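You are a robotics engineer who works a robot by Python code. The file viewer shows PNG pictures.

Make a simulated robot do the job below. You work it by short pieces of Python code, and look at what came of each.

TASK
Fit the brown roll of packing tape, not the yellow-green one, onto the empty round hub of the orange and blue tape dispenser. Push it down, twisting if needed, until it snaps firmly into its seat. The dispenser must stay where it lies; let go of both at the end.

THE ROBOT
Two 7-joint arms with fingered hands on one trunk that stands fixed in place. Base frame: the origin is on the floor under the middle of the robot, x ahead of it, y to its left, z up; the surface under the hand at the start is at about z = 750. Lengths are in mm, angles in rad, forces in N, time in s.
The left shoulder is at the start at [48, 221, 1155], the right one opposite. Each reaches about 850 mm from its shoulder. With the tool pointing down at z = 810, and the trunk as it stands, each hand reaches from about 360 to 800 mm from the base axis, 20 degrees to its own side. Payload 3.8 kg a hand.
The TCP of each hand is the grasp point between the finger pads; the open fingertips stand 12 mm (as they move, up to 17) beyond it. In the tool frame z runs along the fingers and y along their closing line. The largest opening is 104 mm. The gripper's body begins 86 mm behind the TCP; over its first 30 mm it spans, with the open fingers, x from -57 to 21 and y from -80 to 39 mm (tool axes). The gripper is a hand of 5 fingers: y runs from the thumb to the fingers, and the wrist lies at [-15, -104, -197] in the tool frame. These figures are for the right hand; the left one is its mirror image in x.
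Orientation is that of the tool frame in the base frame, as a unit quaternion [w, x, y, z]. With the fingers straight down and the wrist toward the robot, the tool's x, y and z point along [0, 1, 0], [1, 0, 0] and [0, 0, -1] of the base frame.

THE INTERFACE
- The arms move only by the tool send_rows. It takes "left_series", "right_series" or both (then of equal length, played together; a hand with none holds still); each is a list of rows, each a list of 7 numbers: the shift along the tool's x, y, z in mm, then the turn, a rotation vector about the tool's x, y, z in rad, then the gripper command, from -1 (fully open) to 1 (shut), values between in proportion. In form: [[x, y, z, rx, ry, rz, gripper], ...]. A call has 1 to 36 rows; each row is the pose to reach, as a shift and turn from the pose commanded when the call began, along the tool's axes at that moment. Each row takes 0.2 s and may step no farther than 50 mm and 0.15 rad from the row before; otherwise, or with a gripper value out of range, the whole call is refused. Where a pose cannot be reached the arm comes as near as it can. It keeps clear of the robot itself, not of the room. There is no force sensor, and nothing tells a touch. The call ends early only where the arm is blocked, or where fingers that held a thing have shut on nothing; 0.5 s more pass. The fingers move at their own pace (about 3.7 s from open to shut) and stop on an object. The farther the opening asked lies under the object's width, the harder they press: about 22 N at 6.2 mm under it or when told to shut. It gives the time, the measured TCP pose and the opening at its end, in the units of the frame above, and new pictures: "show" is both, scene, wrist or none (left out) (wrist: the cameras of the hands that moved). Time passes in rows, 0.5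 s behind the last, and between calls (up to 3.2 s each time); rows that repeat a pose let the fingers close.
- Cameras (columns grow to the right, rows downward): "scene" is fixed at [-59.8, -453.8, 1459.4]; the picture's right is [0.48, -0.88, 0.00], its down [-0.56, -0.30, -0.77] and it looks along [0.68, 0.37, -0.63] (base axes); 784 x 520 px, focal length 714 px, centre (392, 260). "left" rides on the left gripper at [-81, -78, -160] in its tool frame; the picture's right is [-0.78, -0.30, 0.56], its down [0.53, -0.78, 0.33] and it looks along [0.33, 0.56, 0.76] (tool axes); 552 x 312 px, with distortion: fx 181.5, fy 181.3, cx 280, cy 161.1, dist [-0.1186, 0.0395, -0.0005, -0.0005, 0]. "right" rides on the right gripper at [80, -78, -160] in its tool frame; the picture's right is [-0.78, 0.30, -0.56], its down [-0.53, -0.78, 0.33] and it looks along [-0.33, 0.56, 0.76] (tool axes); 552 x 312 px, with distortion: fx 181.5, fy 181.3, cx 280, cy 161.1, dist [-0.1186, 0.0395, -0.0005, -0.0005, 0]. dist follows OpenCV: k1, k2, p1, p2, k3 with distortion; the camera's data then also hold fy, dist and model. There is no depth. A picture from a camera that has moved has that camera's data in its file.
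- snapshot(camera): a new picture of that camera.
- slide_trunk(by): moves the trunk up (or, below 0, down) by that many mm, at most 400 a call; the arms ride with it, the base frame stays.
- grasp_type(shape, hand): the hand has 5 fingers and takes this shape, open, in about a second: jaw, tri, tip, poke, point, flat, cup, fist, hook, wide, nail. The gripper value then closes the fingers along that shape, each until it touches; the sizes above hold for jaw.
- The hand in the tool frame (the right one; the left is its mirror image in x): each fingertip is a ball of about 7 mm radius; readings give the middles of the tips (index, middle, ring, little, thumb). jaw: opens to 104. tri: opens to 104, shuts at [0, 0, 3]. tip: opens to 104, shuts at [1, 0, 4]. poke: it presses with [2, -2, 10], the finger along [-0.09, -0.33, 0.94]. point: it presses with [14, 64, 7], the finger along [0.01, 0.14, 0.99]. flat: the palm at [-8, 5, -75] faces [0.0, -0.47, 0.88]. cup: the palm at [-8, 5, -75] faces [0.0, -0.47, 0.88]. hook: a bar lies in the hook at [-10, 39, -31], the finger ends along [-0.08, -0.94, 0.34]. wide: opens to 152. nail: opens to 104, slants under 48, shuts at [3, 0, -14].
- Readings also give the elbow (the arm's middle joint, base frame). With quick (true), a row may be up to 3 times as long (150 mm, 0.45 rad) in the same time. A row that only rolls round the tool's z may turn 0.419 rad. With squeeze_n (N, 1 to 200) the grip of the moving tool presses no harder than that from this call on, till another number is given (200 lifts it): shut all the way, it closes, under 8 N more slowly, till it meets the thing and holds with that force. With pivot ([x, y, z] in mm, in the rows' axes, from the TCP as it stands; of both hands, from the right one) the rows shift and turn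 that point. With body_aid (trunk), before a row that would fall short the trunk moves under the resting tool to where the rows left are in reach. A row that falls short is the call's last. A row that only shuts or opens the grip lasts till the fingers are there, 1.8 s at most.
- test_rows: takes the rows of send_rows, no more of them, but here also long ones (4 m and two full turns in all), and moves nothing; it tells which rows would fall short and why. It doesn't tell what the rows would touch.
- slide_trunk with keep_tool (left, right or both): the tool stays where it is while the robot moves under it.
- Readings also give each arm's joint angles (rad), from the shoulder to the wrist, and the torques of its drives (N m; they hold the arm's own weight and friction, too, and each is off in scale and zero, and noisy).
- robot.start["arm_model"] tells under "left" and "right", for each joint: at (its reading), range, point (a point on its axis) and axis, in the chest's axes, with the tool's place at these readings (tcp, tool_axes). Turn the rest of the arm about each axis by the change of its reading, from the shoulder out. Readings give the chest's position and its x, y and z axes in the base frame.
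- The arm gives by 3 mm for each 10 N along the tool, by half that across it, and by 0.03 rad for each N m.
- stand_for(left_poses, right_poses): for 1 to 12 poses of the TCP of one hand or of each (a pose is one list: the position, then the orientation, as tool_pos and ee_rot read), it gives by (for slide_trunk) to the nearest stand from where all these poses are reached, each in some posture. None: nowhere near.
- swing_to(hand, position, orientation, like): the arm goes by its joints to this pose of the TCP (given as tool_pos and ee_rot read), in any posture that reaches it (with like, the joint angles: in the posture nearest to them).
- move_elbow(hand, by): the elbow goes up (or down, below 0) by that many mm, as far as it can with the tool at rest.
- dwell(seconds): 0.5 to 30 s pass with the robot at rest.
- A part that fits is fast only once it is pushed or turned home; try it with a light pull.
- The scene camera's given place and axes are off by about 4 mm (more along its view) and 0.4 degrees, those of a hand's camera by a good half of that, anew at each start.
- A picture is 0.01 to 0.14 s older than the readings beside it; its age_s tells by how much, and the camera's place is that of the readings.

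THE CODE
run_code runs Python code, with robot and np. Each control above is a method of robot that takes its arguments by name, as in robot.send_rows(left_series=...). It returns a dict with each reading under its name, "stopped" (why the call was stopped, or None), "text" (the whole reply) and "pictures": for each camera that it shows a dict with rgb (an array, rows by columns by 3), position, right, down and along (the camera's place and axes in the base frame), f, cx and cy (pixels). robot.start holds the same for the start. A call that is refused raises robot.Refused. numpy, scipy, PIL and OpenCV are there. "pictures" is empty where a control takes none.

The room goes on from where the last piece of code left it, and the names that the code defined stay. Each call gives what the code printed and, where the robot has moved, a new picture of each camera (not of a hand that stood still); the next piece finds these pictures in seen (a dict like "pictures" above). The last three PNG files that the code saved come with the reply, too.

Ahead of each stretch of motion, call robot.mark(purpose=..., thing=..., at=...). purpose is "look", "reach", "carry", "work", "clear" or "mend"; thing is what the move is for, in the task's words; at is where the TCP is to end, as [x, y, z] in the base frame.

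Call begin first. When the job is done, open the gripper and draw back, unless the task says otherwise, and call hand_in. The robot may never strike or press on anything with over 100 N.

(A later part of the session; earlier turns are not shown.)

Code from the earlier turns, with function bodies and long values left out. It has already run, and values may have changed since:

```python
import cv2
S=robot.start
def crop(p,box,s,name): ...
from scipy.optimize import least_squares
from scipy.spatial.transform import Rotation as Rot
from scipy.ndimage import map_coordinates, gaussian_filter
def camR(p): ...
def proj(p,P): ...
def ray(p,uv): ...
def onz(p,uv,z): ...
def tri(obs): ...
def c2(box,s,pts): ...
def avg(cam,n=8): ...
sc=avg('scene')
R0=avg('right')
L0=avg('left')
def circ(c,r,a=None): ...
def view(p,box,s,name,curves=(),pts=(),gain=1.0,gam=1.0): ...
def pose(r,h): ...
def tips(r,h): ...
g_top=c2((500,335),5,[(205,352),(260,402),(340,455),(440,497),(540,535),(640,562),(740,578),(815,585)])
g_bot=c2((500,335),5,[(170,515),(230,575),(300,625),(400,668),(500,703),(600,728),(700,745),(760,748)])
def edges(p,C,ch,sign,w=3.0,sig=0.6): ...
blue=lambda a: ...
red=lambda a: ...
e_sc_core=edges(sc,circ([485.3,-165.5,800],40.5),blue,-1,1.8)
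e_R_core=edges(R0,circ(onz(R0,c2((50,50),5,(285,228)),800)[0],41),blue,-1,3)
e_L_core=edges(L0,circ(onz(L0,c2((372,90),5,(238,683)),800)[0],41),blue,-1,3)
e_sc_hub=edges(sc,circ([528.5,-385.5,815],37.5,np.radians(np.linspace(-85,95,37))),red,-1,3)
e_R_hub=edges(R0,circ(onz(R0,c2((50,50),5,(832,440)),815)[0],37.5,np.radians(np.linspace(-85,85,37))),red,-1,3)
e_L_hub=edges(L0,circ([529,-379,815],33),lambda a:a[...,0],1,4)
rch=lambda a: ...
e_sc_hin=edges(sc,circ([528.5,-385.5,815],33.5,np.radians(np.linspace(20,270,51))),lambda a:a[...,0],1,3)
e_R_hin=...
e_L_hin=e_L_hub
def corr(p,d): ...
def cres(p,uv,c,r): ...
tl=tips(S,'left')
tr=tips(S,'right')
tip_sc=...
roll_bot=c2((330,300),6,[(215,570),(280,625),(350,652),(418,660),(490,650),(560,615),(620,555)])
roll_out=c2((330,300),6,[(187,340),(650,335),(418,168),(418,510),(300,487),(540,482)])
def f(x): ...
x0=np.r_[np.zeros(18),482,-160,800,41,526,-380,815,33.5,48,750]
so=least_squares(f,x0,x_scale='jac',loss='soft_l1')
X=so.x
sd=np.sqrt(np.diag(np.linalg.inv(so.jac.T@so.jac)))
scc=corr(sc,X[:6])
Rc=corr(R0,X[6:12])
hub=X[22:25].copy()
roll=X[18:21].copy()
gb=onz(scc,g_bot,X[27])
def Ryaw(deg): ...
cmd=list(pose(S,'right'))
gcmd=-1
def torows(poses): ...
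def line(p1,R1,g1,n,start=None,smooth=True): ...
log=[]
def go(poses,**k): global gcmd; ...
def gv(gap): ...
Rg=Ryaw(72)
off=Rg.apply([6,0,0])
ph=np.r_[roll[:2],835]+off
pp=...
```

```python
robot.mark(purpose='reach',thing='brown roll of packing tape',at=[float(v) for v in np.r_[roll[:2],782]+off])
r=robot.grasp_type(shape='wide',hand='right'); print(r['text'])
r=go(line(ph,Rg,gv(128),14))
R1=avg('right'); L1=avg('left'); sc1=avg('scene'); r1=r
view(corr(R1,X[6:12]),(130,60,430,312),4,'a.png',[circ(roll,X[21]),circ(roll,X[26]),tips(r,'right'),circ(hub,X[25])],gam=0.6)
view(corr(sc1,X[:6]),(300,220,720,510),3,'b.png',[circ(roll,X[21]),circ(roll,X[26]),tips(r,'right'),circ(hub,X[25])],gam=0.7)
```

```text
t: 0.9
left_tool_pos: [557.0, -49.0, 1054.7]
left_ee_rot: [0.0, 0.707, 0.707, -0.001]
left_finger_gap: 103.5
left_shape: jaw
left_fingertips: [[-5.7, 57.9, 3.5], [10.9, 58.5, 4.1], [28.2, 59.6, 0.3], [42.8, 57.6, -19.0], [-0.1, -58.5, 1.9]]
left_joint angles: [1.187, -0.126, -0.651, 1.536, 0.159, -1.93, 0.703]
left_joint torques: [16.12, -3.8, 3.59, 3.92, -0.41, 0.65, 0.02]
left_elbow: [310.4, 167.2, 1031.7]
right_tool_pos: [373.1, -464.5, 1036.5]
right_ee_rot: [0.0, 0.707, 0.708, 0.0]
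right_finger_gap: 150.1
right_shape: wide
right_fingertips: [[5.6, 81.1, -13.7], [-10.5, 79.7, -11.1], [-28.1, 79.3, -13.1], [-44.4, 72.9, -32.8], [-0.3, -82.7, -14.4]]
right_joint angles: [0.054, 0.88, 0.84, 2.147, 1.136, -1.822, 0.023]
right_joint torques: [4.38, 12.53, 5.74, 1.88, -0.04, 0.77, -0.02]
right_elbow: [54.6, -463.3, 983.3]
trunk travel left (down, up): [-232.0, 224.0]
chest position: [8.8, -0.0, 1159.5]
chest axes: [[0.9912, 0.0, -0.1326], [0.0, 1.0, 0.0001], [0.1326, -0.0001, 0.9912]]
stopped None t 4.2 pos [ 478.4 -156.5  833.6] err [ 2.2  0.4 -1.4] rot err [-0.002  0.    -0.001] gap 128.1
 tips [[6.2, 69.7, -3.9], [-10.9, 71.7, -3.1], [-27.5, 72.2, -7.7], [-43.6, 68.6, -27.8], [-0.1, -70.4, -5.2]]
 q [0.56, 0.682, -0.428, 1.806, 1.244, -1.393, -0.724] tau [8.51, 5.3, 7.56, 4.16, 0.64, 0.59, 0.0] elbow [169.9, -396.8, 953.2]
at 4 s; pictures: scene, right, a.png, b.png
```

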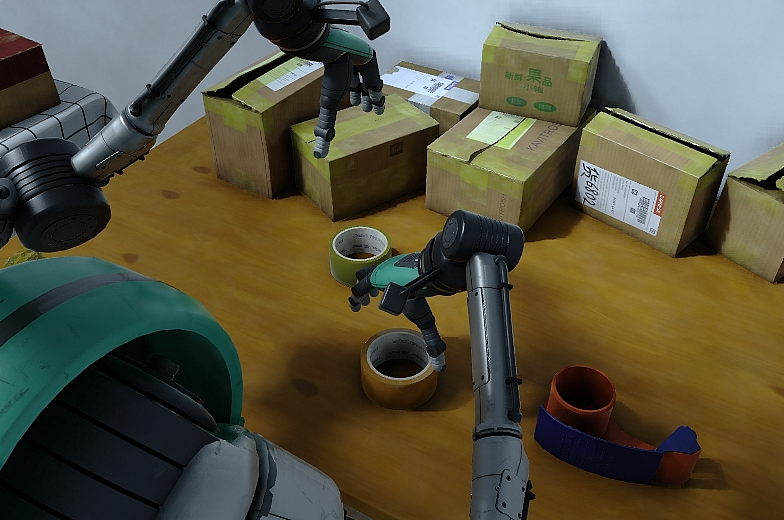

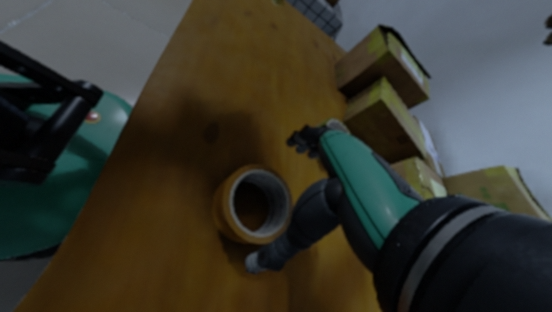

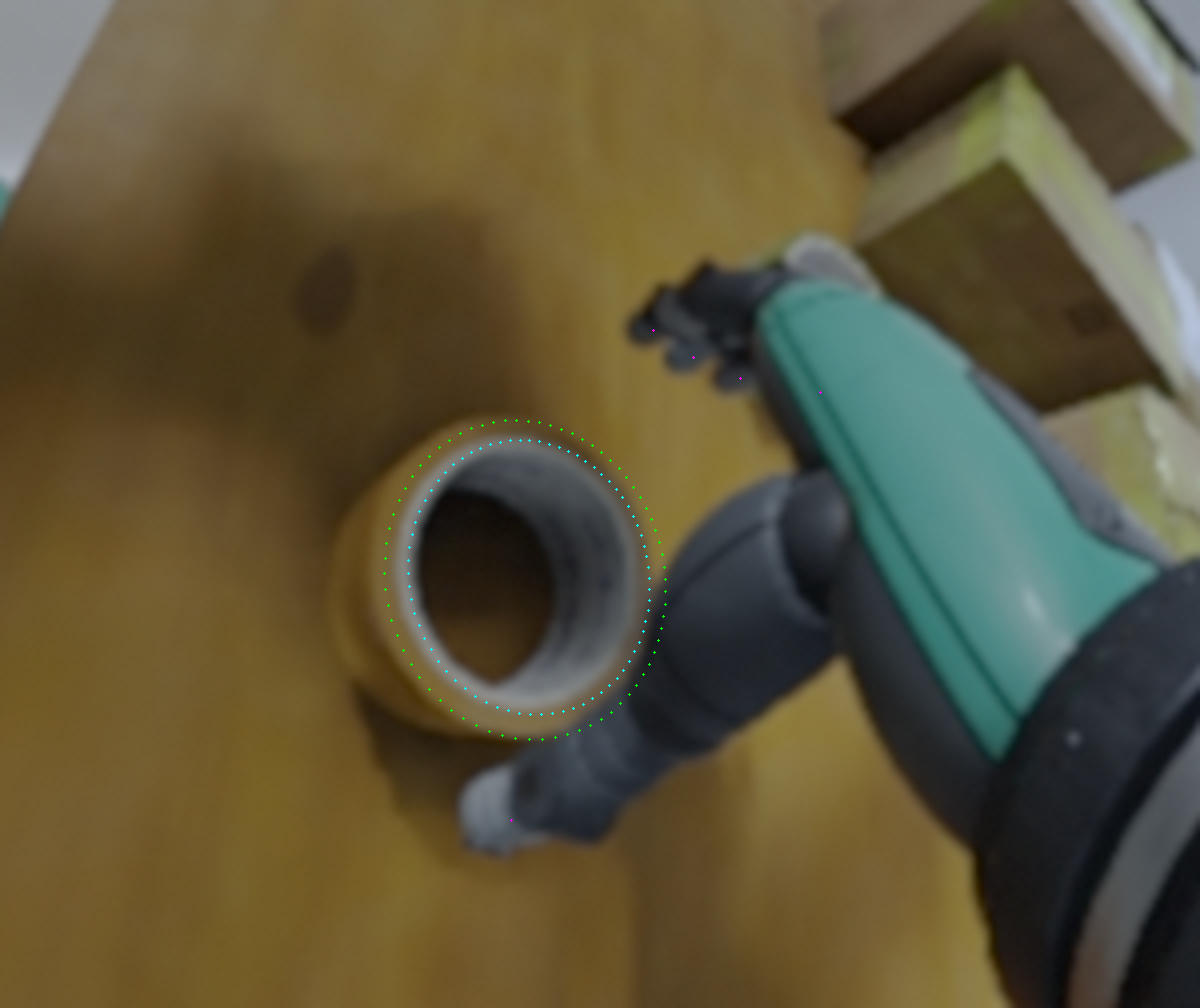

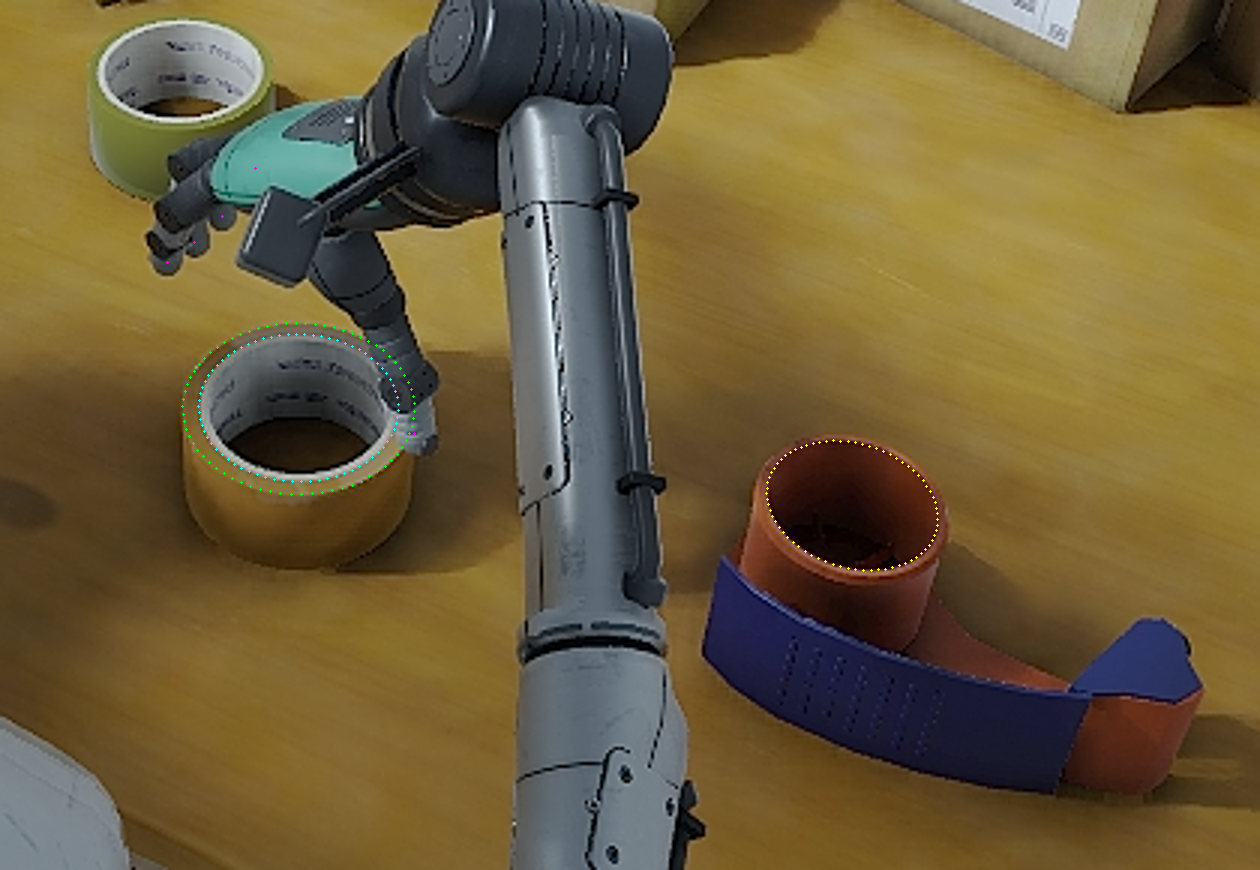

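```python
def shifted(p,du,dv):
    q=dict(p); q['cx']=p['cx']+du; q['cy']=p['cy']+dv; return q
e_R1_core=edges(shifted(corr(R1,X[6:12]),-2.5,-1),circ(roll,X[21]),lambda a:a[...,2]-0.5*a[...,0],-1,2.5)
e_R1_core=e_R1_core[~((e_R1_core[:,0]>284)&(e_R1_core[:,1]>205))]
bch=lambda a:a[...,2]-0.5*a[...,0]
t1=tips(r1,'right')
tip_sc+= [(t1[0],c2((300,220),3,(166,262))),(t1[2],c2((300,220),3,(222,217))),(t1[4],c2((300,220),3,(417,433)))]
tip_R=[(R1,t1[0],c2((130,60),4,(645,328))),(R1,t1[1],c2((130,60),4,(684,354))),(R1,t1[2],c2((130,60),4,(731,376))),(R0,tr[0],c2((60,50),4,(897,405))),(R0,tr[1],c2((60,50),4,(940,433))),(R0,tr[2],c2((60,50),4,(987,458)))]
def f2(x):
    r=corr(R1,x[6:12])
    o=[f(x),cres(r,e_R1_core,x[18:21],x[21])/1.0]
    for p,P,u in tip_R: o.append((proj(corr(p,x[6:12]),P)[0]-u)/1.5)
    return np.concatenate(o)
so=least_squares(f2,X,x_scale='jac',loss='soft_l1'); X=so.x
sd=np.sqrt(np.diag(np.linalg.inv(so.jac.T@so.jac)))
print(X[:18].reshape(3,6)); print(X[18:]); print(sd[18:]); print(so.cost)
hub=X[22:25].copy(); roll=X[18:21].copy()
view(corr(R1,X[6:12]),(190,110,340,290),6,'a.png',[circ(roll,X[21]),circ(roll,X[26]),t1,circ([*roll[:2],X[27]],X[26]),circ([*roll[:2],X[27]],38.2)],[e_R1_core],gam=0.6)
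p,R=pose(r1,'right'); print(R.inv().apply(R1['position']-p)); p,R=pose(S,'right'); print(R.inv().apply(R0['position']-p))
print(r1['text'])
print(robot.snapshot(camera='right').keys())
```

```text
[[-5.178  0.661 -3.18   0.002  0.003  0.004]
 [ 1.897 -0.362 -2.686  0.004  0.002 -0.003]
 [ 0.456  1.429 -0.723  0.003 -0.001  0.004]]
[ 480.577 -159.535  798.083   41.827  531.046 -379.843  809.189   32.861   48.514  750.72 ]
[1.253 0.858 1.827 0.221 1.673 0.737 2.133 0.27  0.396 2.039]
36.577624718602536
[  79.998  -78.688 -158.87 ]
[  80.009  -76.787 -158.1  ]
t: 4.2
left_tool_pos: [557.3, -49.0, 1054.3]
left_ee_rot: [0.0, 0.707, 0.707, -0.001]
left_finger_gap: 103.5
left_shape: jaw
left_fingertips: [[-5.7, 57.9, 3.5], [10.9, 58.5, 4.1], [28.2, 59.6, 0.3], [42.8, 57.6, -19.0], [-0.1, -58.5, 1.9]]
left_joint angles: [1.187, -0.126, -0.651, 1.534, 0.159, -1.93, 0.703]
left_joint torques: [15.91, -4.32, 3.45, 3.79, -0.38, 0.71, 0.06]
left_elbow: [310.4, 167.2, 1031.7]
right_tool_pos: [478.4, -156.5, 833.6]
right_ee_rot: [0.0, 0.157, 0.988, -0.001]
right_finger_gap: 128.1
right_shape: wide
right_fingertips: [[6.2, 69.7, -3.9], [-10.9, 71.7, -3.1], [-27.5, 72.2, -7.7], [-43.6, 68.6, -27.8], [-0.1, -70.4, -5.2]]
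right_joint angles: [0.56, 0.682, -0.428, 1.806, 1.244, -1.393, -0.724]
right_joint torques: [8.51, 5.3, 7.56, 4.16, 0.64, 0.59, 0.0]
right_elbow: [169.9, -396.8, 953.2]
right joints allow a turn about the tool's z of: [2.443, -2.618]
trunk travel left (down, up): [-232.0, 224.0]
chest position: [8.9, 0.1, 1159.4]
chest axes: [[0.9911, 0.0, -0.1329], [0.0, 1.0, 0.0001], [0.1329, -0.0001, 0.9911]]
dict_keys(['stopped', 'text', 'taken', 'pictures'])
at 4 s; pictures: a.png
```

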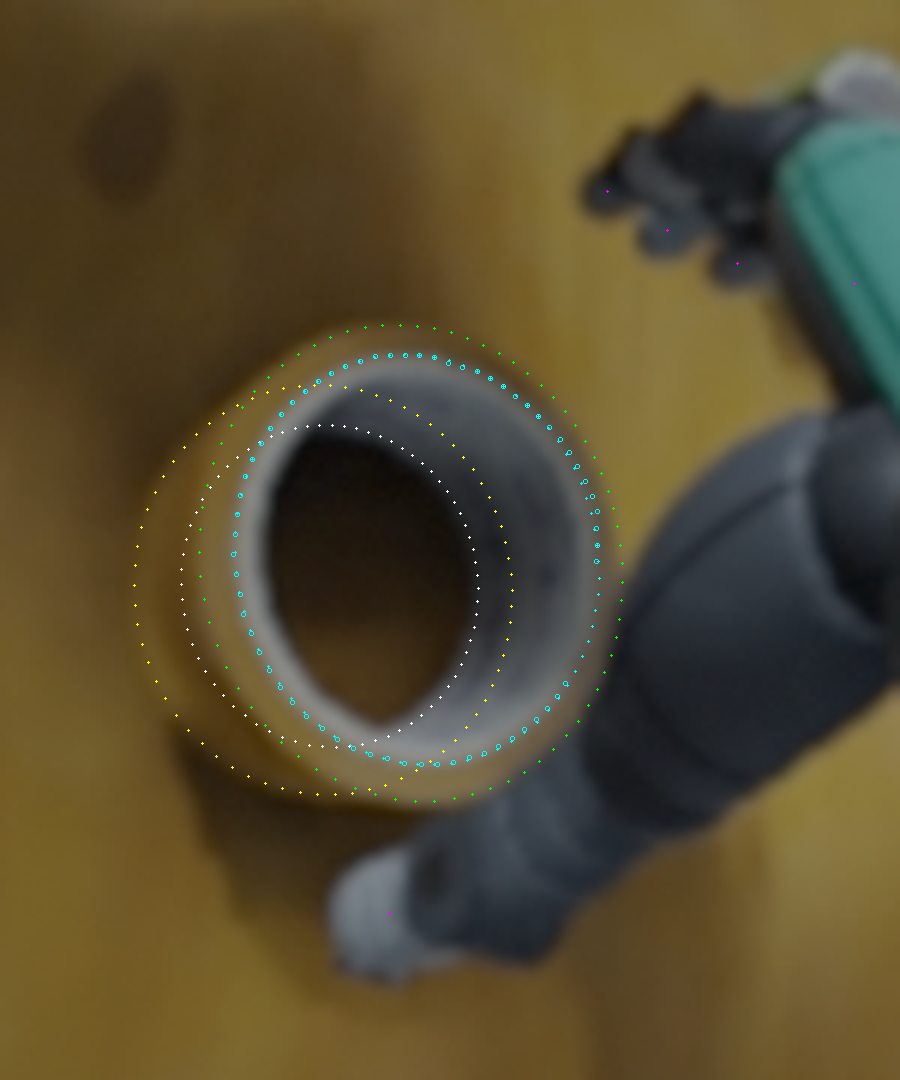

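```python
for i in range(3):
    s=robot.snapshot(camera='right'); q=s['pictures']['right']; print(q['position'],q['along'],q['right'])
print(R1['position'],R1['along'],R1['right'],seen['right']['position']); print(s['text'],s['taken'])
R1b=avg('right')
e=edges(corr(R1,X[6:12]),circ(roll,X[21]),bch,-1,2.5); eb=edges(dict(corr(R1,X[6:12]),rgb=R1b['rgb']),circ(roll,X[21]),bch,-1,2.5)
print(cv2.fitEllipse(e.astype(np.float32)),cv2.fitEllipse(eb.astype(np.float32)))
```

```text
[ 378.  -206.2  992.6] [ 0.489  0.423 -0.762] [0.83  0.042 0.556]
[ 378.  -206.2  992.6] [ 0.489  0.423 -0.762] [0.83  0.042 0.556]
[ 378.  -206.2  992.6] [ 0.489  0.423 -0.762] [0.83  0.042 0.556]
[ 378.  -206.2  992.6] [ 0.489  0.423 -0.762] [0.83  0.042 0.556] [ 378.  -206.2  992.6]
taken 
((258.9130554199219, 202.7251739501953), (60.370548248291016, 68.38615417480469), 168.64535522460938) ((258.9322204589844, 202.71392822265625), (60.3946647644043, 68.35796356201172), 168.67323303222656)
at 4 s; pictures: none, as the robot has not moved
```

```python
bias=np.array([1.6,0.3,-1.0])
pg=np.r_[roll[:2],782]+off-bias
P=line(pg,Rg,gv(120),5)+[(pg,Rg,gv(80))]
r=go(P); r2=r
R2=avg('right'); sc2=avg('scene'); L2=avg('left')
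view(corr(R2,X[6:12]),(190,110,370,290),6,'a.png',[circ(roll,X[21]),circ(roll,X[26]),tips(r,'right'),circ([*roll[:2],X[27]],X[26]),circ([*roll[:2],X[27]],38.2)],gam=0.6)
view(corr(sc2,X[:6]),(330,290,480,430),7,'b.png',[circ(roll,X[21]),circ(roll,X[26]),tips(r,'right'),circ([*roll[:2],X[27]],X[26])],gam=0.7)
```

```text
stopped None t 6.7 pos [ 472.9 -156.9  783.9] err [-0.4  1.1  0.9] rot err [-0.001 -0.004 -0.001] gap 100.2
 tips [[6.1, 59.2, 2.2], [-11.0, 55.9, 4.6], [-28.3, 52.1, 0.0], [-43.1, 51.5, -16.4], [0.2, -58.9, 2.4]]
 q [0.485, 0.668, -0.452, 1.751, 1.211, -1.295, -0.805] tau [7.93, 3.96, 5.86, 3.64, 0.31, 0.19, 0.05] elbow [153.2, -388.9, 939.9]
at 7 s; pictures: scene, right, a.png, b.png
```

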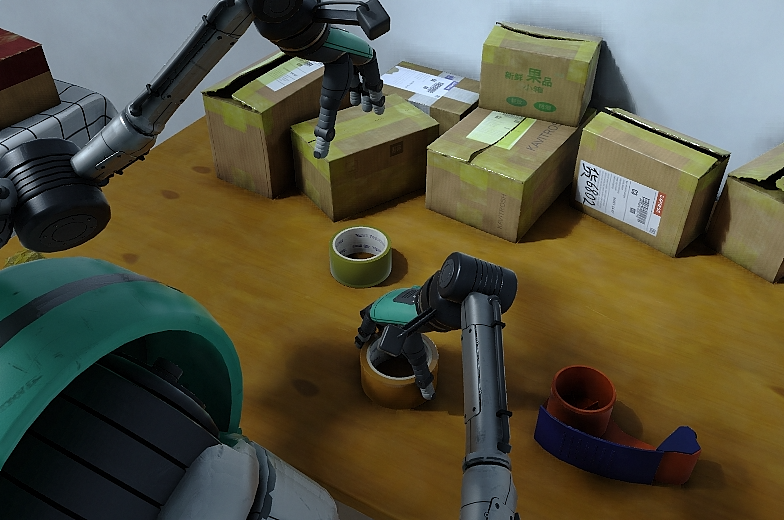

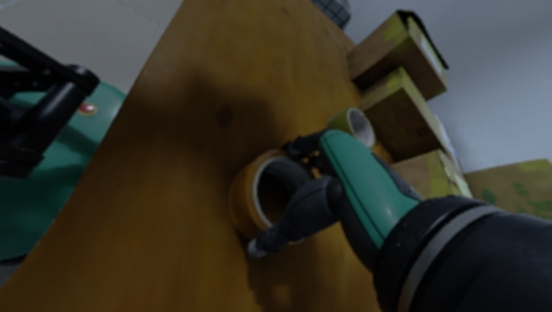

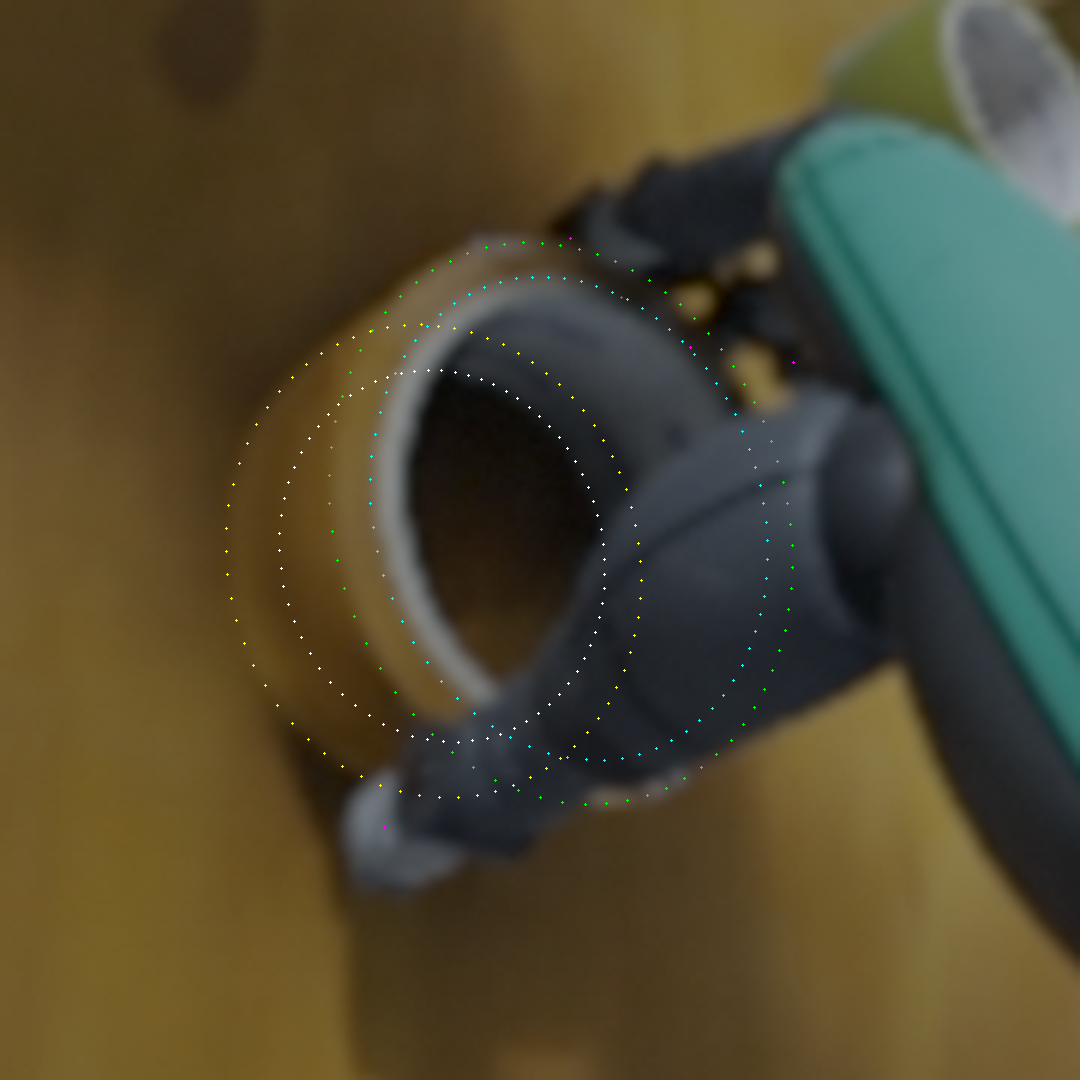

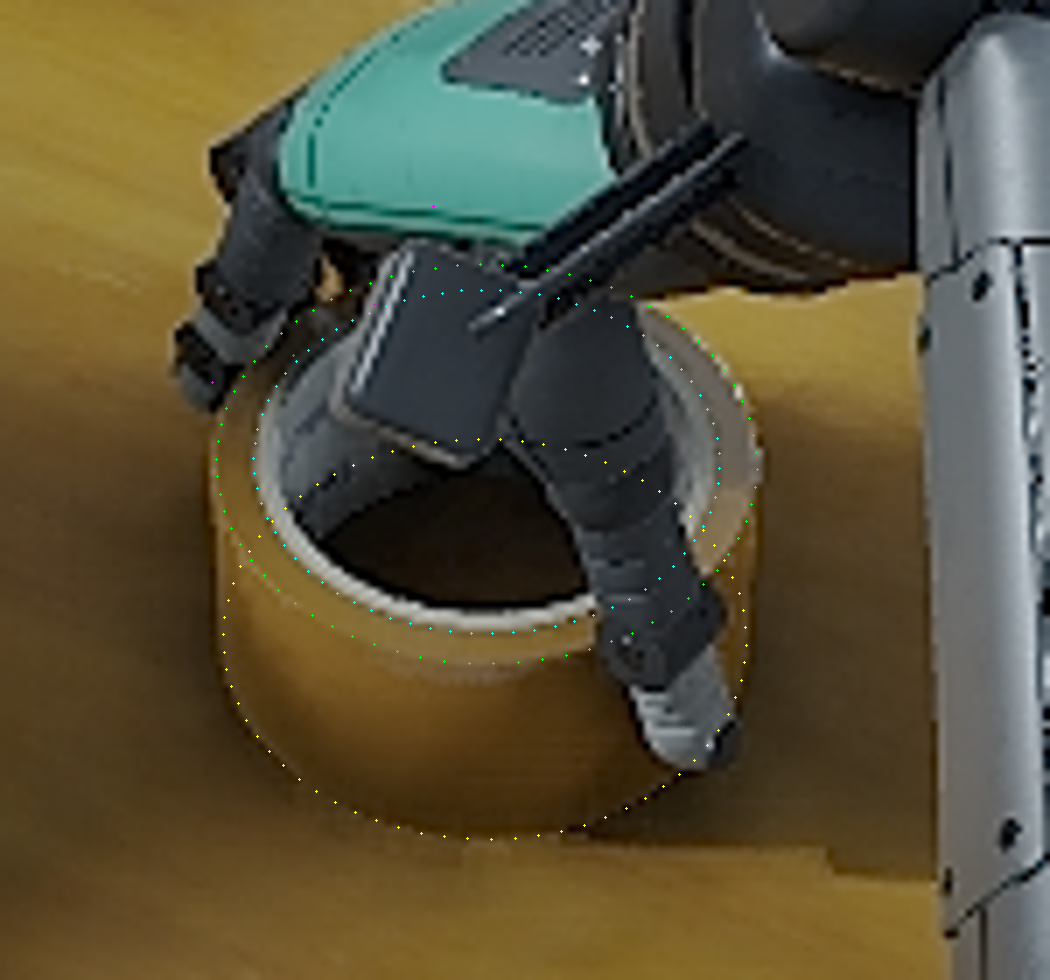

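```python
rel=cmd[0]-roll   # commanded TCP relative to roll top centre
print(rel)
pa=cmd[0].copy(); pb=np.r_[hub[:2]+rel[:2],897]
robot.mark(purpose='carry',thing='brown roll of packing tape onto the hub of the tape dispenser',at=[float(pb[0]),float(pb[1]),800.0])
def bez(C,n,R,g):
    out=[]
    for i in range(1,n+1):
        s=i/n; s=s*s*(3-2*s)
        out.append(((1-s)**3*C[0]+3*(1-s)**2*s*C[1]+3*(1-s)*s*s*C[2]+s**3*C[3],R,g))
    return out
P=bez([pa,pa+[0,0,105],pb+[-10,45,25],pb],13,Rg,gcmd)
r=go(P); r3=r
R3=avg('right'); sc3=avg('scene'); L3=avg('left')
c3=cmd[0]-rel; H=roll[2]-X[27]
def models(c): return [circ(c,X[21]),circ(c,X[26]),circ(hub,X[25]),circ(c-[0,0,H],X[26]),circ(hub-[0,0,2],37.7)]
view(corr(R3,X[6:12]),(180,110,340,280),6,'a.png',models(c3),gam=0.6)
view(corr(sc3,X[:6]),(510,260,710,490),5,'b.png',models(c3),gam=0.7)
view(corr(L3,X[12:18]),(432,70,552,200),8,'c.png',models(c3),gam=0.6)
```

```text
[ -7.306   1.554 -15.083]
stopped stopped in row 11 (right hand): the held thing left the tool; the commanded pose is now the measured one t 9.3 pos [ 520.9 -366.8  901.1] err [-2.8 11.5  4.1] rot err [ 0.002 -0.002 -0.001] gap 78.9
 tips [[5.7, 46.3, 4.0], [-11.2, 45.9, 3.9], [-27.7, 46.7, -0.4], [-42.0, 49.1, -15.7], [-0.3, -43.4, 3.9]]
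 q [0.766, 0.874, -0.237, 1.351, 1.508, -1.648, -1.154] tau [9.74, 8.3, 7.07, 3.49, 0.7, 0.27, -0.03] elbow [186.1, -441.9, 1017.2]
at 9 s; pictures: scene, right, a.png, b.png, c.png
```

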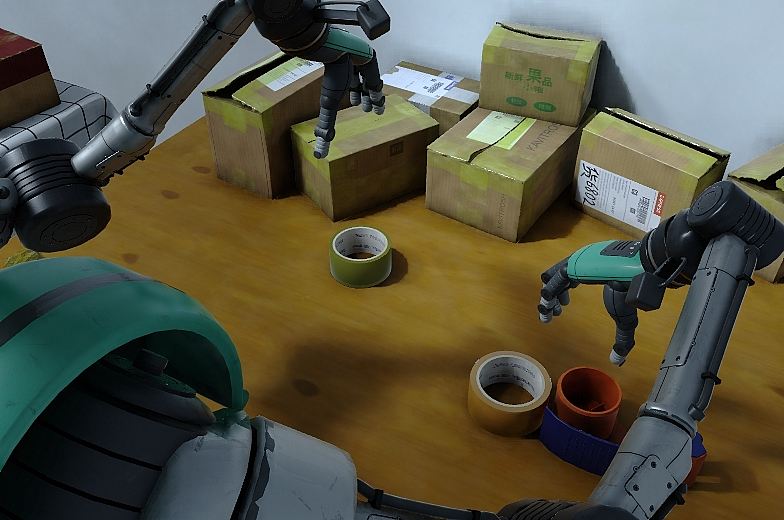

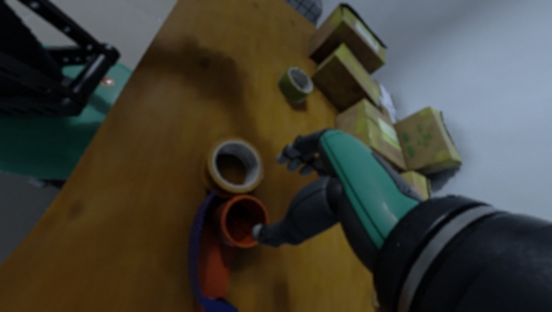

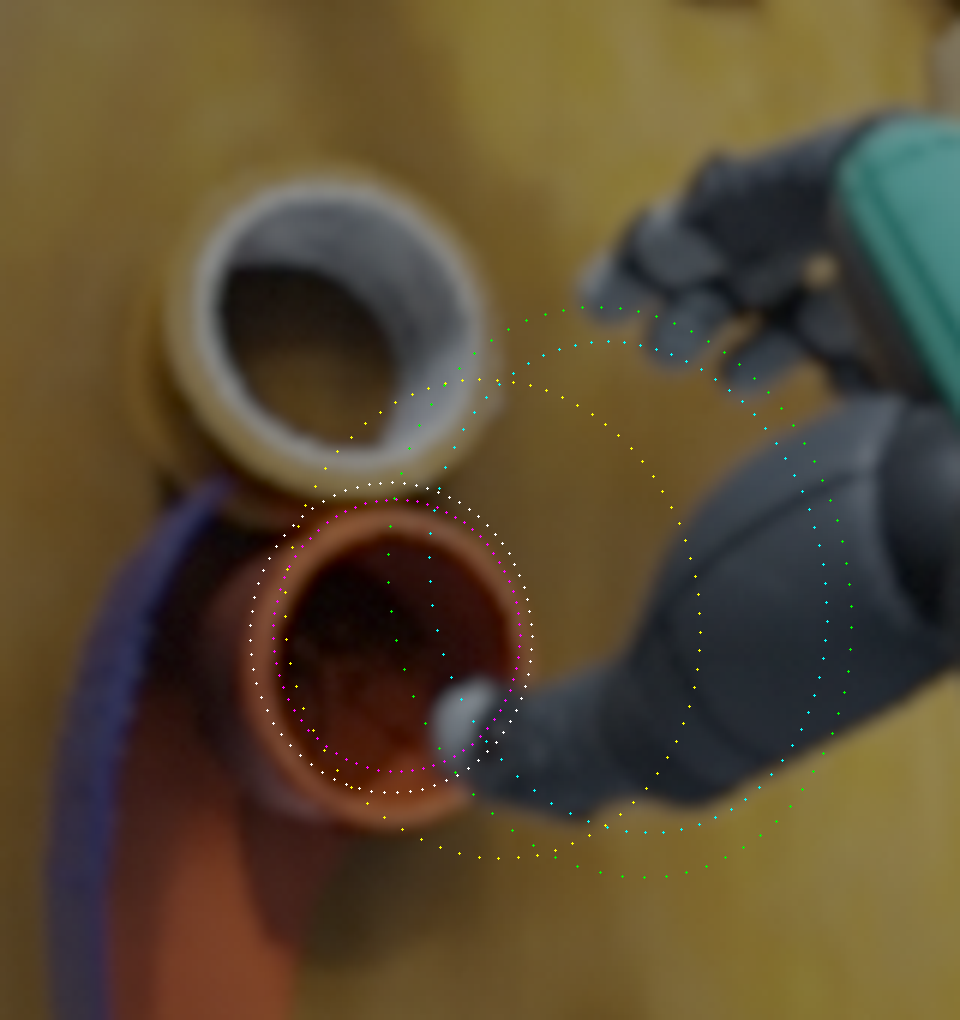

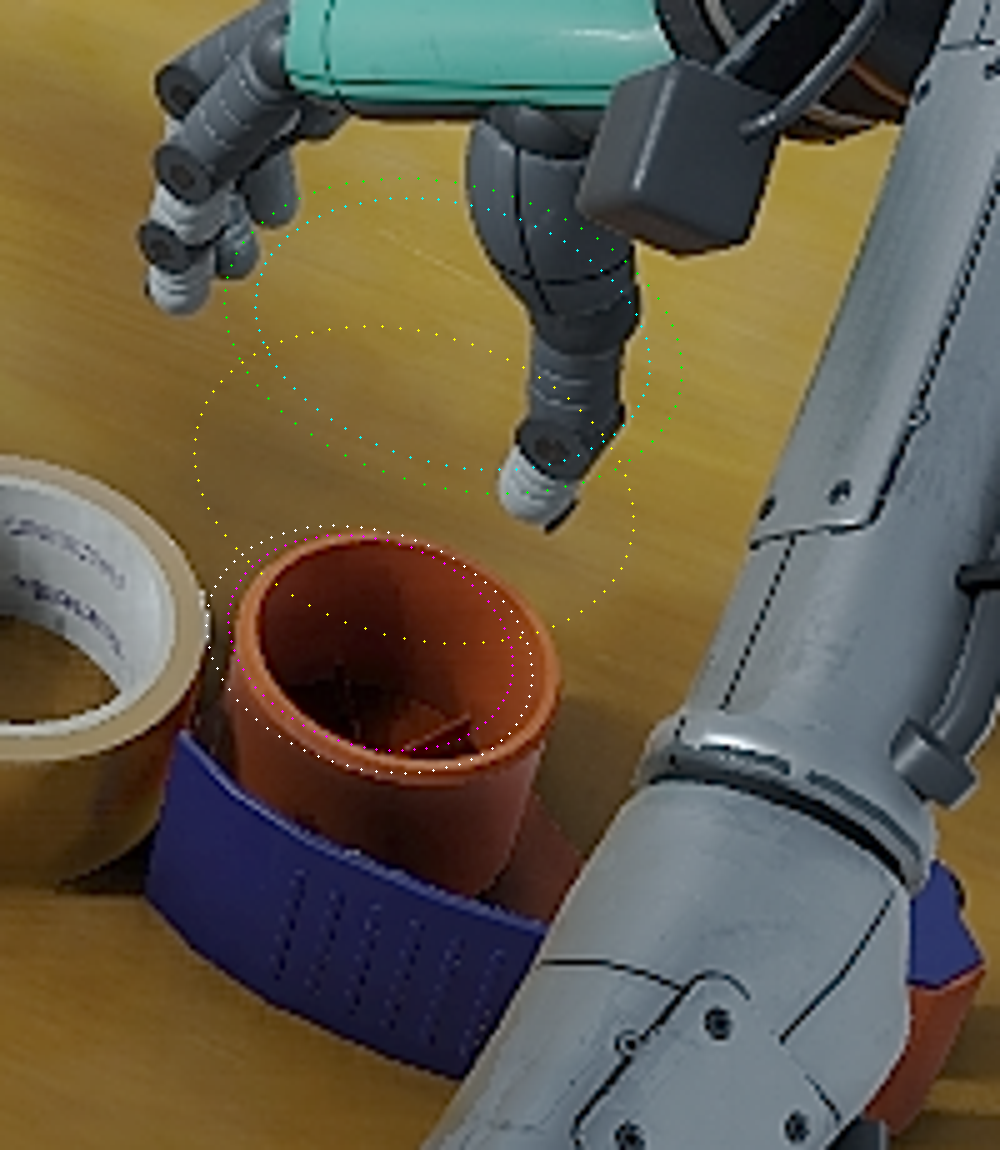

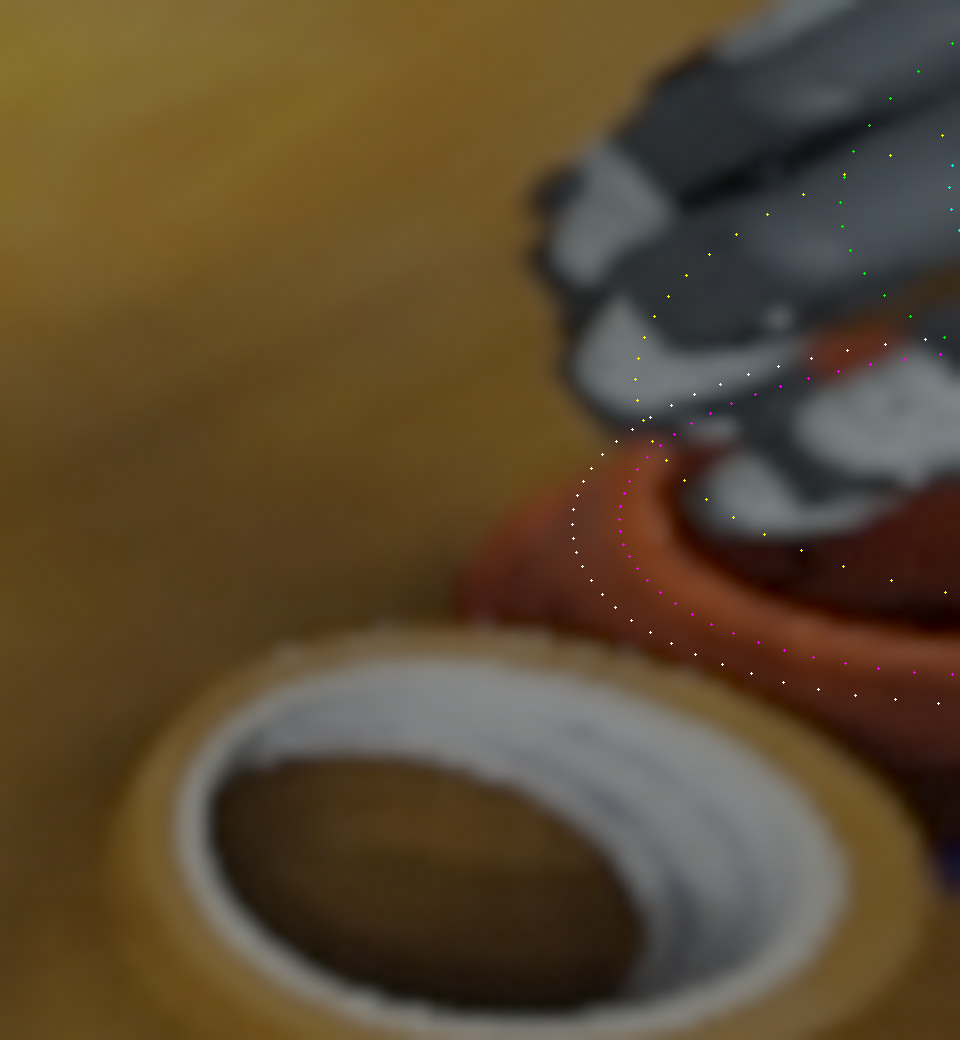

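```python
cmd[0],cmd[1]=pose(r3,'right')
hub0=hub.copy(); roll0=roll.copy()
s3,c3r,l3=corr(sc3,X[:6]),corr(R3,X[6:12]),corr(L3,X[12:18])
rl,e=tri([(s3,(510,380)),(c3r,c2((180,110),6,(338,325)))]); print(rl,e)
hb,e=tri([(s3,c2((510,260),5,(398,650))),(c3r,c2((180,110),6,(398,665)))]); print(hb,e)
e_s3_core=edges(s3,circ(rl,41.5),blue,-1,2.5)
e_R3_core=edges(c3r,circ(rl,41.5),bch,-1,2.5)
e_L3_core=edges(l3,circ(rl,41.5),bch,-1,4)
e_s3_hin=edges(s3,circ(hb,33,np.radians(np.linspace(20,270,51))),lambda a:a[...,0],1,2.5)
e_R3_hin=edges(c3r,circ(hb,33,np.radians(np.linspace(0,200,41))),lambda a:a[...,0],1,2.5)
view(c3r,(180,110,300,270),6,'a.png',[],[e_R3_core,e_R3_hin],gam=0.6)
view(s3,(450,330,650,480),6,'b.png',[circ([*rl[:2],X[27]],48.5),circ(rl,48.5)],[e_s3_core,e_s3_hin],gam=0.6)
view(l3,(432,90,552,220),8,'c.png',[circ(hb,33)],[e_L3_core],gam=0.6)
```

```text
[ 507.273 -298.804  799.121] [array([0.8, 1. ]), array([ 0.5, -0.8])]
[ 529.796 -387.46   810.585] [array([0.6, 0.3]), array([ 0.1, -0.5])]
at 9 s; pictures: a.png, b.png, c.png
```

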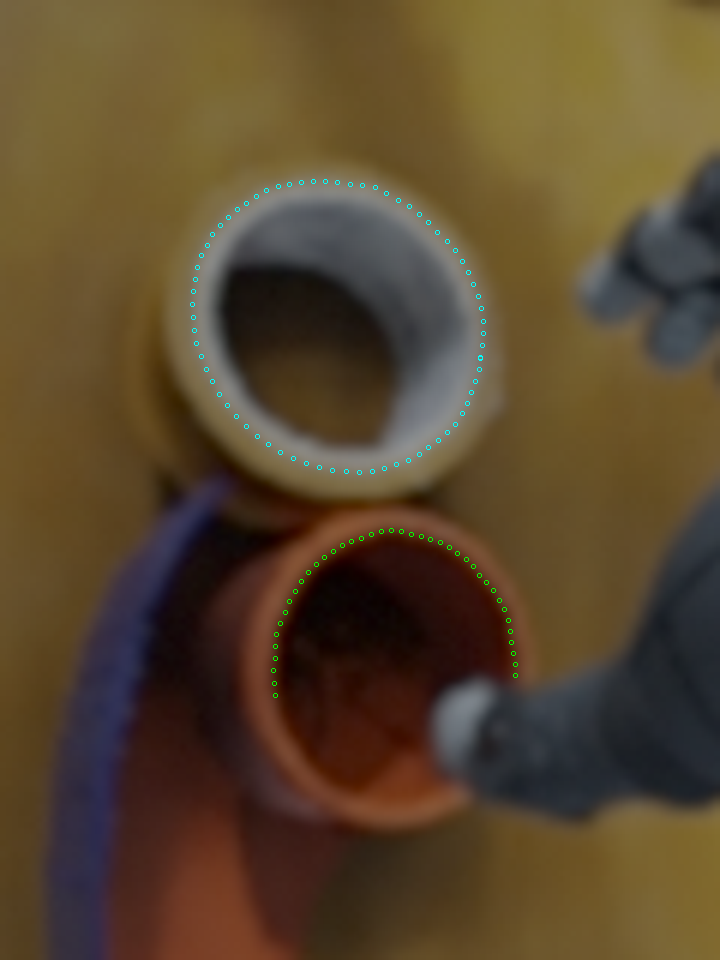

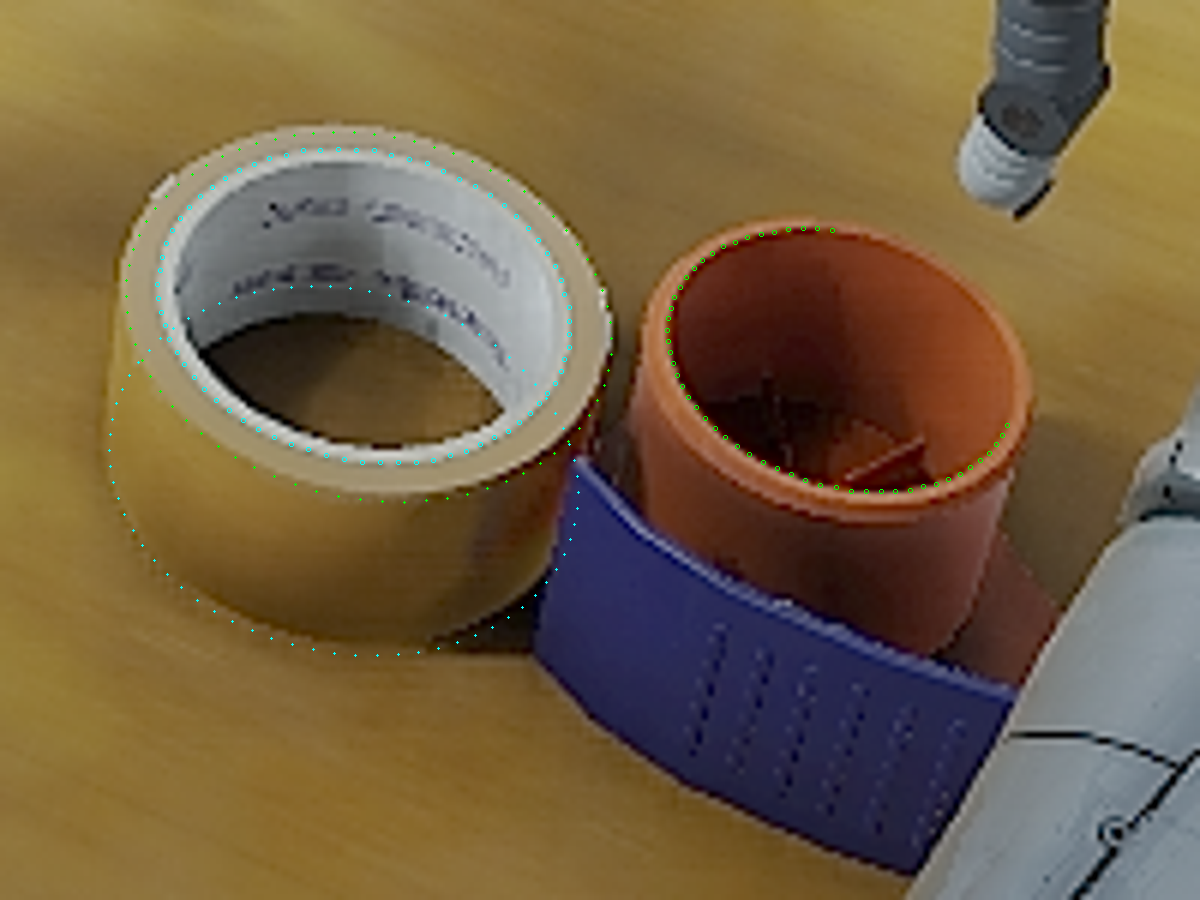

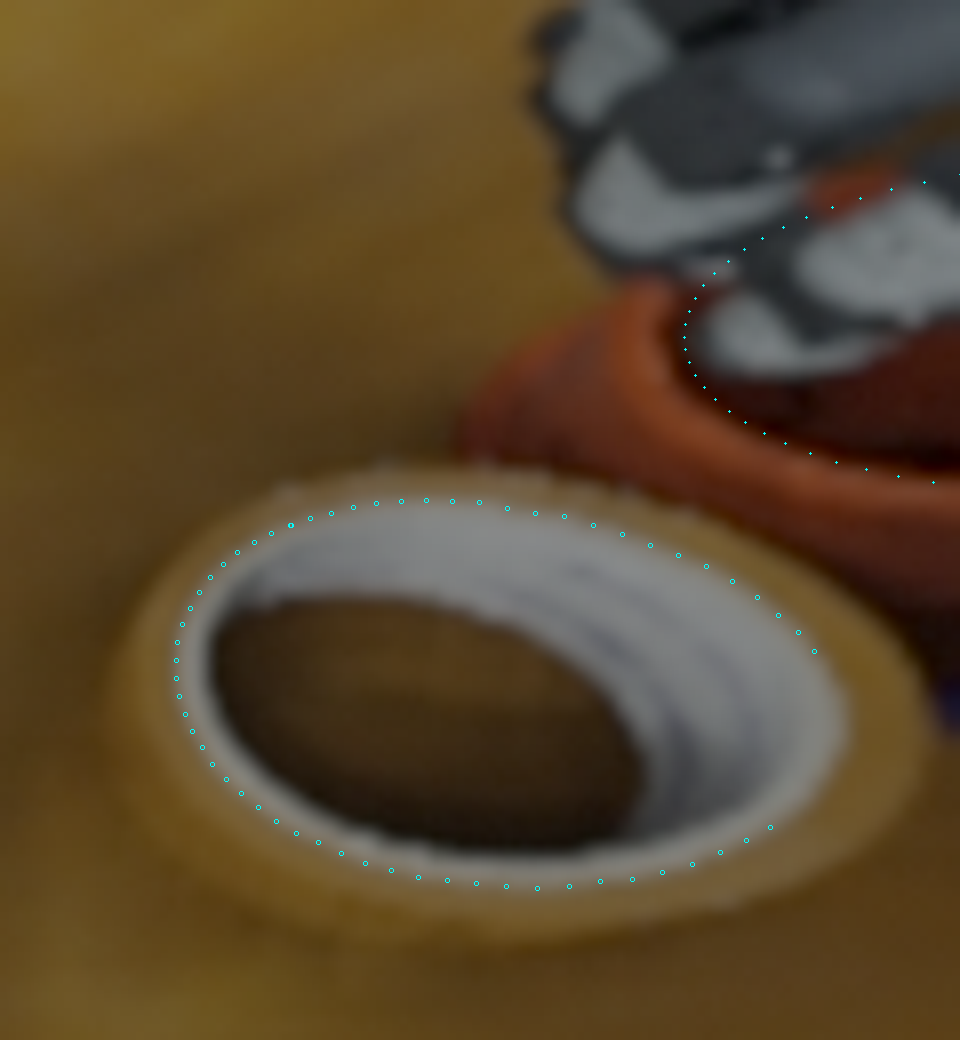

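```python
def nrm(t): n=np.array([t[0],t[1],1.]); return n/np.linalg.norm(n)
def circ3(c,n,r,a=None):
    if a is None: a=np.linspace(0,2*np.pi,73)
    u=np.array([1.,0,0]); u-=n*(u@n); u/=np.linalg.norm(u); v=np.cross(n,u)
    return np.array(c)+r*(np.outer(np.cos(a),u)+np.outer(np.sin(a),v))
def cres3(p,uv,c,n,r):
    d=ray(p,uv); P=p['position']+d*(((c-p['position'])@n)/(d@n))[:,None]
    v=P-c; v/=np.linalg.norm(v,axis=1)[:,None]; Q=c+v*r; t=np.cross(n,v)
    a=proj(p,Q); b=proj(p,Q+0.1*t)-a; b/=np.linalg.norm(b,axis=1)[:,None]
    e=uv-a; return e[:,0]*b[:,1]-e[:,1]*b[:,0]
def mv(p,d): q=dict(p); q['position']=p['position']+d; return q
t3=tips(r3,'right')
tip_sc3=[(t3[0],c2((510,260),5,(178,285))),(t3[2],c2((510,260),5,(272,198))),(t3[4],c2((510,260),5,(537,487)))]
def f3(x):
    s,l=corr(sc,x[0:6]),corr(L0,x[12:18])
    ra,rb,rc_=[mv(corr(p,x[6:12]),x[28+3*i:31+3*i]) for i,p in enumerate((R0,R1,R3))]
    lb=mv(corr(L3,x[12:18]),x[37:40])
    rc,rr,hc,hr,ro,zt=x[18:21],x[21],x[22:25],x[25],x[26],x[27]
    rn,n,hn=x[40:43],nrm(x[43:45]),np.r_[x[45:47],hc[2]]
    bl,bh=x[47],x[48]
    o=[x[0:3]/[3,3,5],x[3:6]/0.006,x[6:9]/2,x[9:12]/0.004,x[12:15]/2,x[15:18]/0.004,x[28:40]/0.7,x[47:49]/0.4]
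    o+=[cres(s,e_sc_core,rc,rr),cres(ra,e_R_core,rc,rr)+bl,cres(l,e_L_core,rc,rr)+bl,cres(rb,e_R1_core,rc,rr)+bl]
    o+=[cres(s,e_sc_hin,hc,hr),cres(ra,e_R_hin[5:-10],hc,hr)+bh,cres(l,e_L_hin,hc,hr)+bh]
    o+=[cres3(s,e_s3_core,rn,n,rr),cres3(rc_,e_R3_core,rn,n,rr)+bl,cres3(lb,e_L3_core,rn,n,rr)+bl]
    o+=[cres(s,e_s3_hin,hn,hr),cres(rc_,e_R3_hin,hn,hr)+bh]
    for P,u in tip_sc+tip_sc3: o.append((proj(s,P)[0]-u)/1.5)
    for p,P,u in tip_R: o.append((proj(corr(p,x[6:12]),P)[0]-u)/1.5)
    o.append(cres(s,roll_out,rc,ro)/.5); o.append(cres(s,roll_bot,[rc[0],rc[1],zt],ro)/.7); o.append([(zt-750)/2])
    return np.concatenate(o)
so=least_squares(f3,np.r_[X[:28],np.zeros(12),rl,0,0,hb[:2],0,0],x_scale='jac',loss='soft_l1'); X=so.x
sd=np.sqrt(np.diag(np.linalg.inv(so.jac.T@so.jac)))
print(X[:18].reshape(3,6)); print(X[18:28]); print(X[28:40]); print(X[40:],sd[40:]); print(so.cost)
roll=X[40:43].copy(); rn=nrm(X[43:45]); hub=np.r_[X[45:47],X[24]]; hub0=X[22:25].copy()
s3=corr(sc3,X[:6])
a=onz(s3,c2((450,330),6,(580,456)),811)[0]-hub; b=onz(s3,g_top[0],811)[0]-hub0
print('hub shift',hub-hub0,'turn',np.degrees(np.arctan2(a[1],a[0])-np.arctan2(b[1],b[0])))
```

```text
[[-4.188  0.265 -0.984  0.003  0.004  0.001]
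 [ 2.197 -0.167 -2.042  0.002  0.001 -0.002]
 [-0.392  0.466 -0.862  0.001 -0.    -0.   ]]
[ 481.867 -158.723  796.271   41.26   532.076 -379.368  807.558   33.274   48.545  749.094]
[ 0.069  0.215  0.187 -0.069 -0.056 -0.083  0.128  0.124  0.177  0.069  0.094  0.149]
[ 510.739 -296.256  796.424    0.001   -0.009  532.977 -386.284    0.658   -0.716] [1.041 0.653 1.395 0.009 0.01  1.14  0.702 0.112 0.168]
22.156299725206267
hub shift [ 0.9   -6.916  0.   ] turn -1.4323558748487768
at 9 s; pictures: none, as the robot has not moved
```

```python
pg=np.r_[roll[:2],782.5]+Rg.apply([2.5,43.3,0])-[0.8,0.7,0]
robot.mark(purpose='mend',thing='brown roll of packing tape',at=[float(v) for v in pg])
def bez2(C,n,R0_,R1_,g0,g1,gfrac=1.0):
    out=[]; rv=(R0_.inv()*R1_).as_rotvec()
    for i in range(1,n+1):
        u=i/n; s=u*u*(3-2*u)
        out.append(((1-s)**3*C[0]+3*(1-s)**2*s*C[1]+3*(1-s)*s*s*C[2]+s**3*C[3],R0_*Rot.from_rotvec(rv*s),g0+(g1-g0)*min(1,u/gfrac)))
    return out
pa=cmd[0].copy()
P=bez2([pa,pa+[0,80,0],pg+[0,0,100],pg],10,cmd[1],Rg,gv(80),gv(38),0.7)+[(pg,Rg,1.0)]
r=go(P); r4=r
R4=avg('right'); sc4=avg('scene'); L4=avg('left')
H=47.5
def models(c,n=np.array([0,0,1.])): return [circ3(c,n,X[21]),circ3(c,n,X[26]),circ(hub,X[25]),circ3(c-n*H,n,X[26]),circ(hub-[0,0,2],37.7),circ3(c-n*H,n,38.2)]
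view(corr(R4,X[6:12]),(170,120,370,312),5,'a.png',models(roll),gam=0.6)
view(corr(sc4,X[:6]),(430,290,630,470),5,'b.png',models(roll),gam=0.7)
```

```text
stopped None t 13.8 pos [ 519.6 -255.1  782.2] err [-1.3 -0.1 -0.3] rot err [ 0.002 -0.002 -0.001] gap 3.3
 tips [[11.8, 5.6, 3.4], [-10.8, 8.0, 3.2], [-27.9, 3.4, 1.5], [-42.9, 4.1, -11.9], [1.9, -12.1, 2.2]]
 q [0.593, 0.7, -0.363, 1.447, 1.344, -1.374, -1.086] tau [9.01, 6.85, 7.27, 4.4, 0.69, 0.28, 0.09] elbow [176.5, -400.3, 959.2]
at 14 s; pictures: scene, right, a.png, b.png
```

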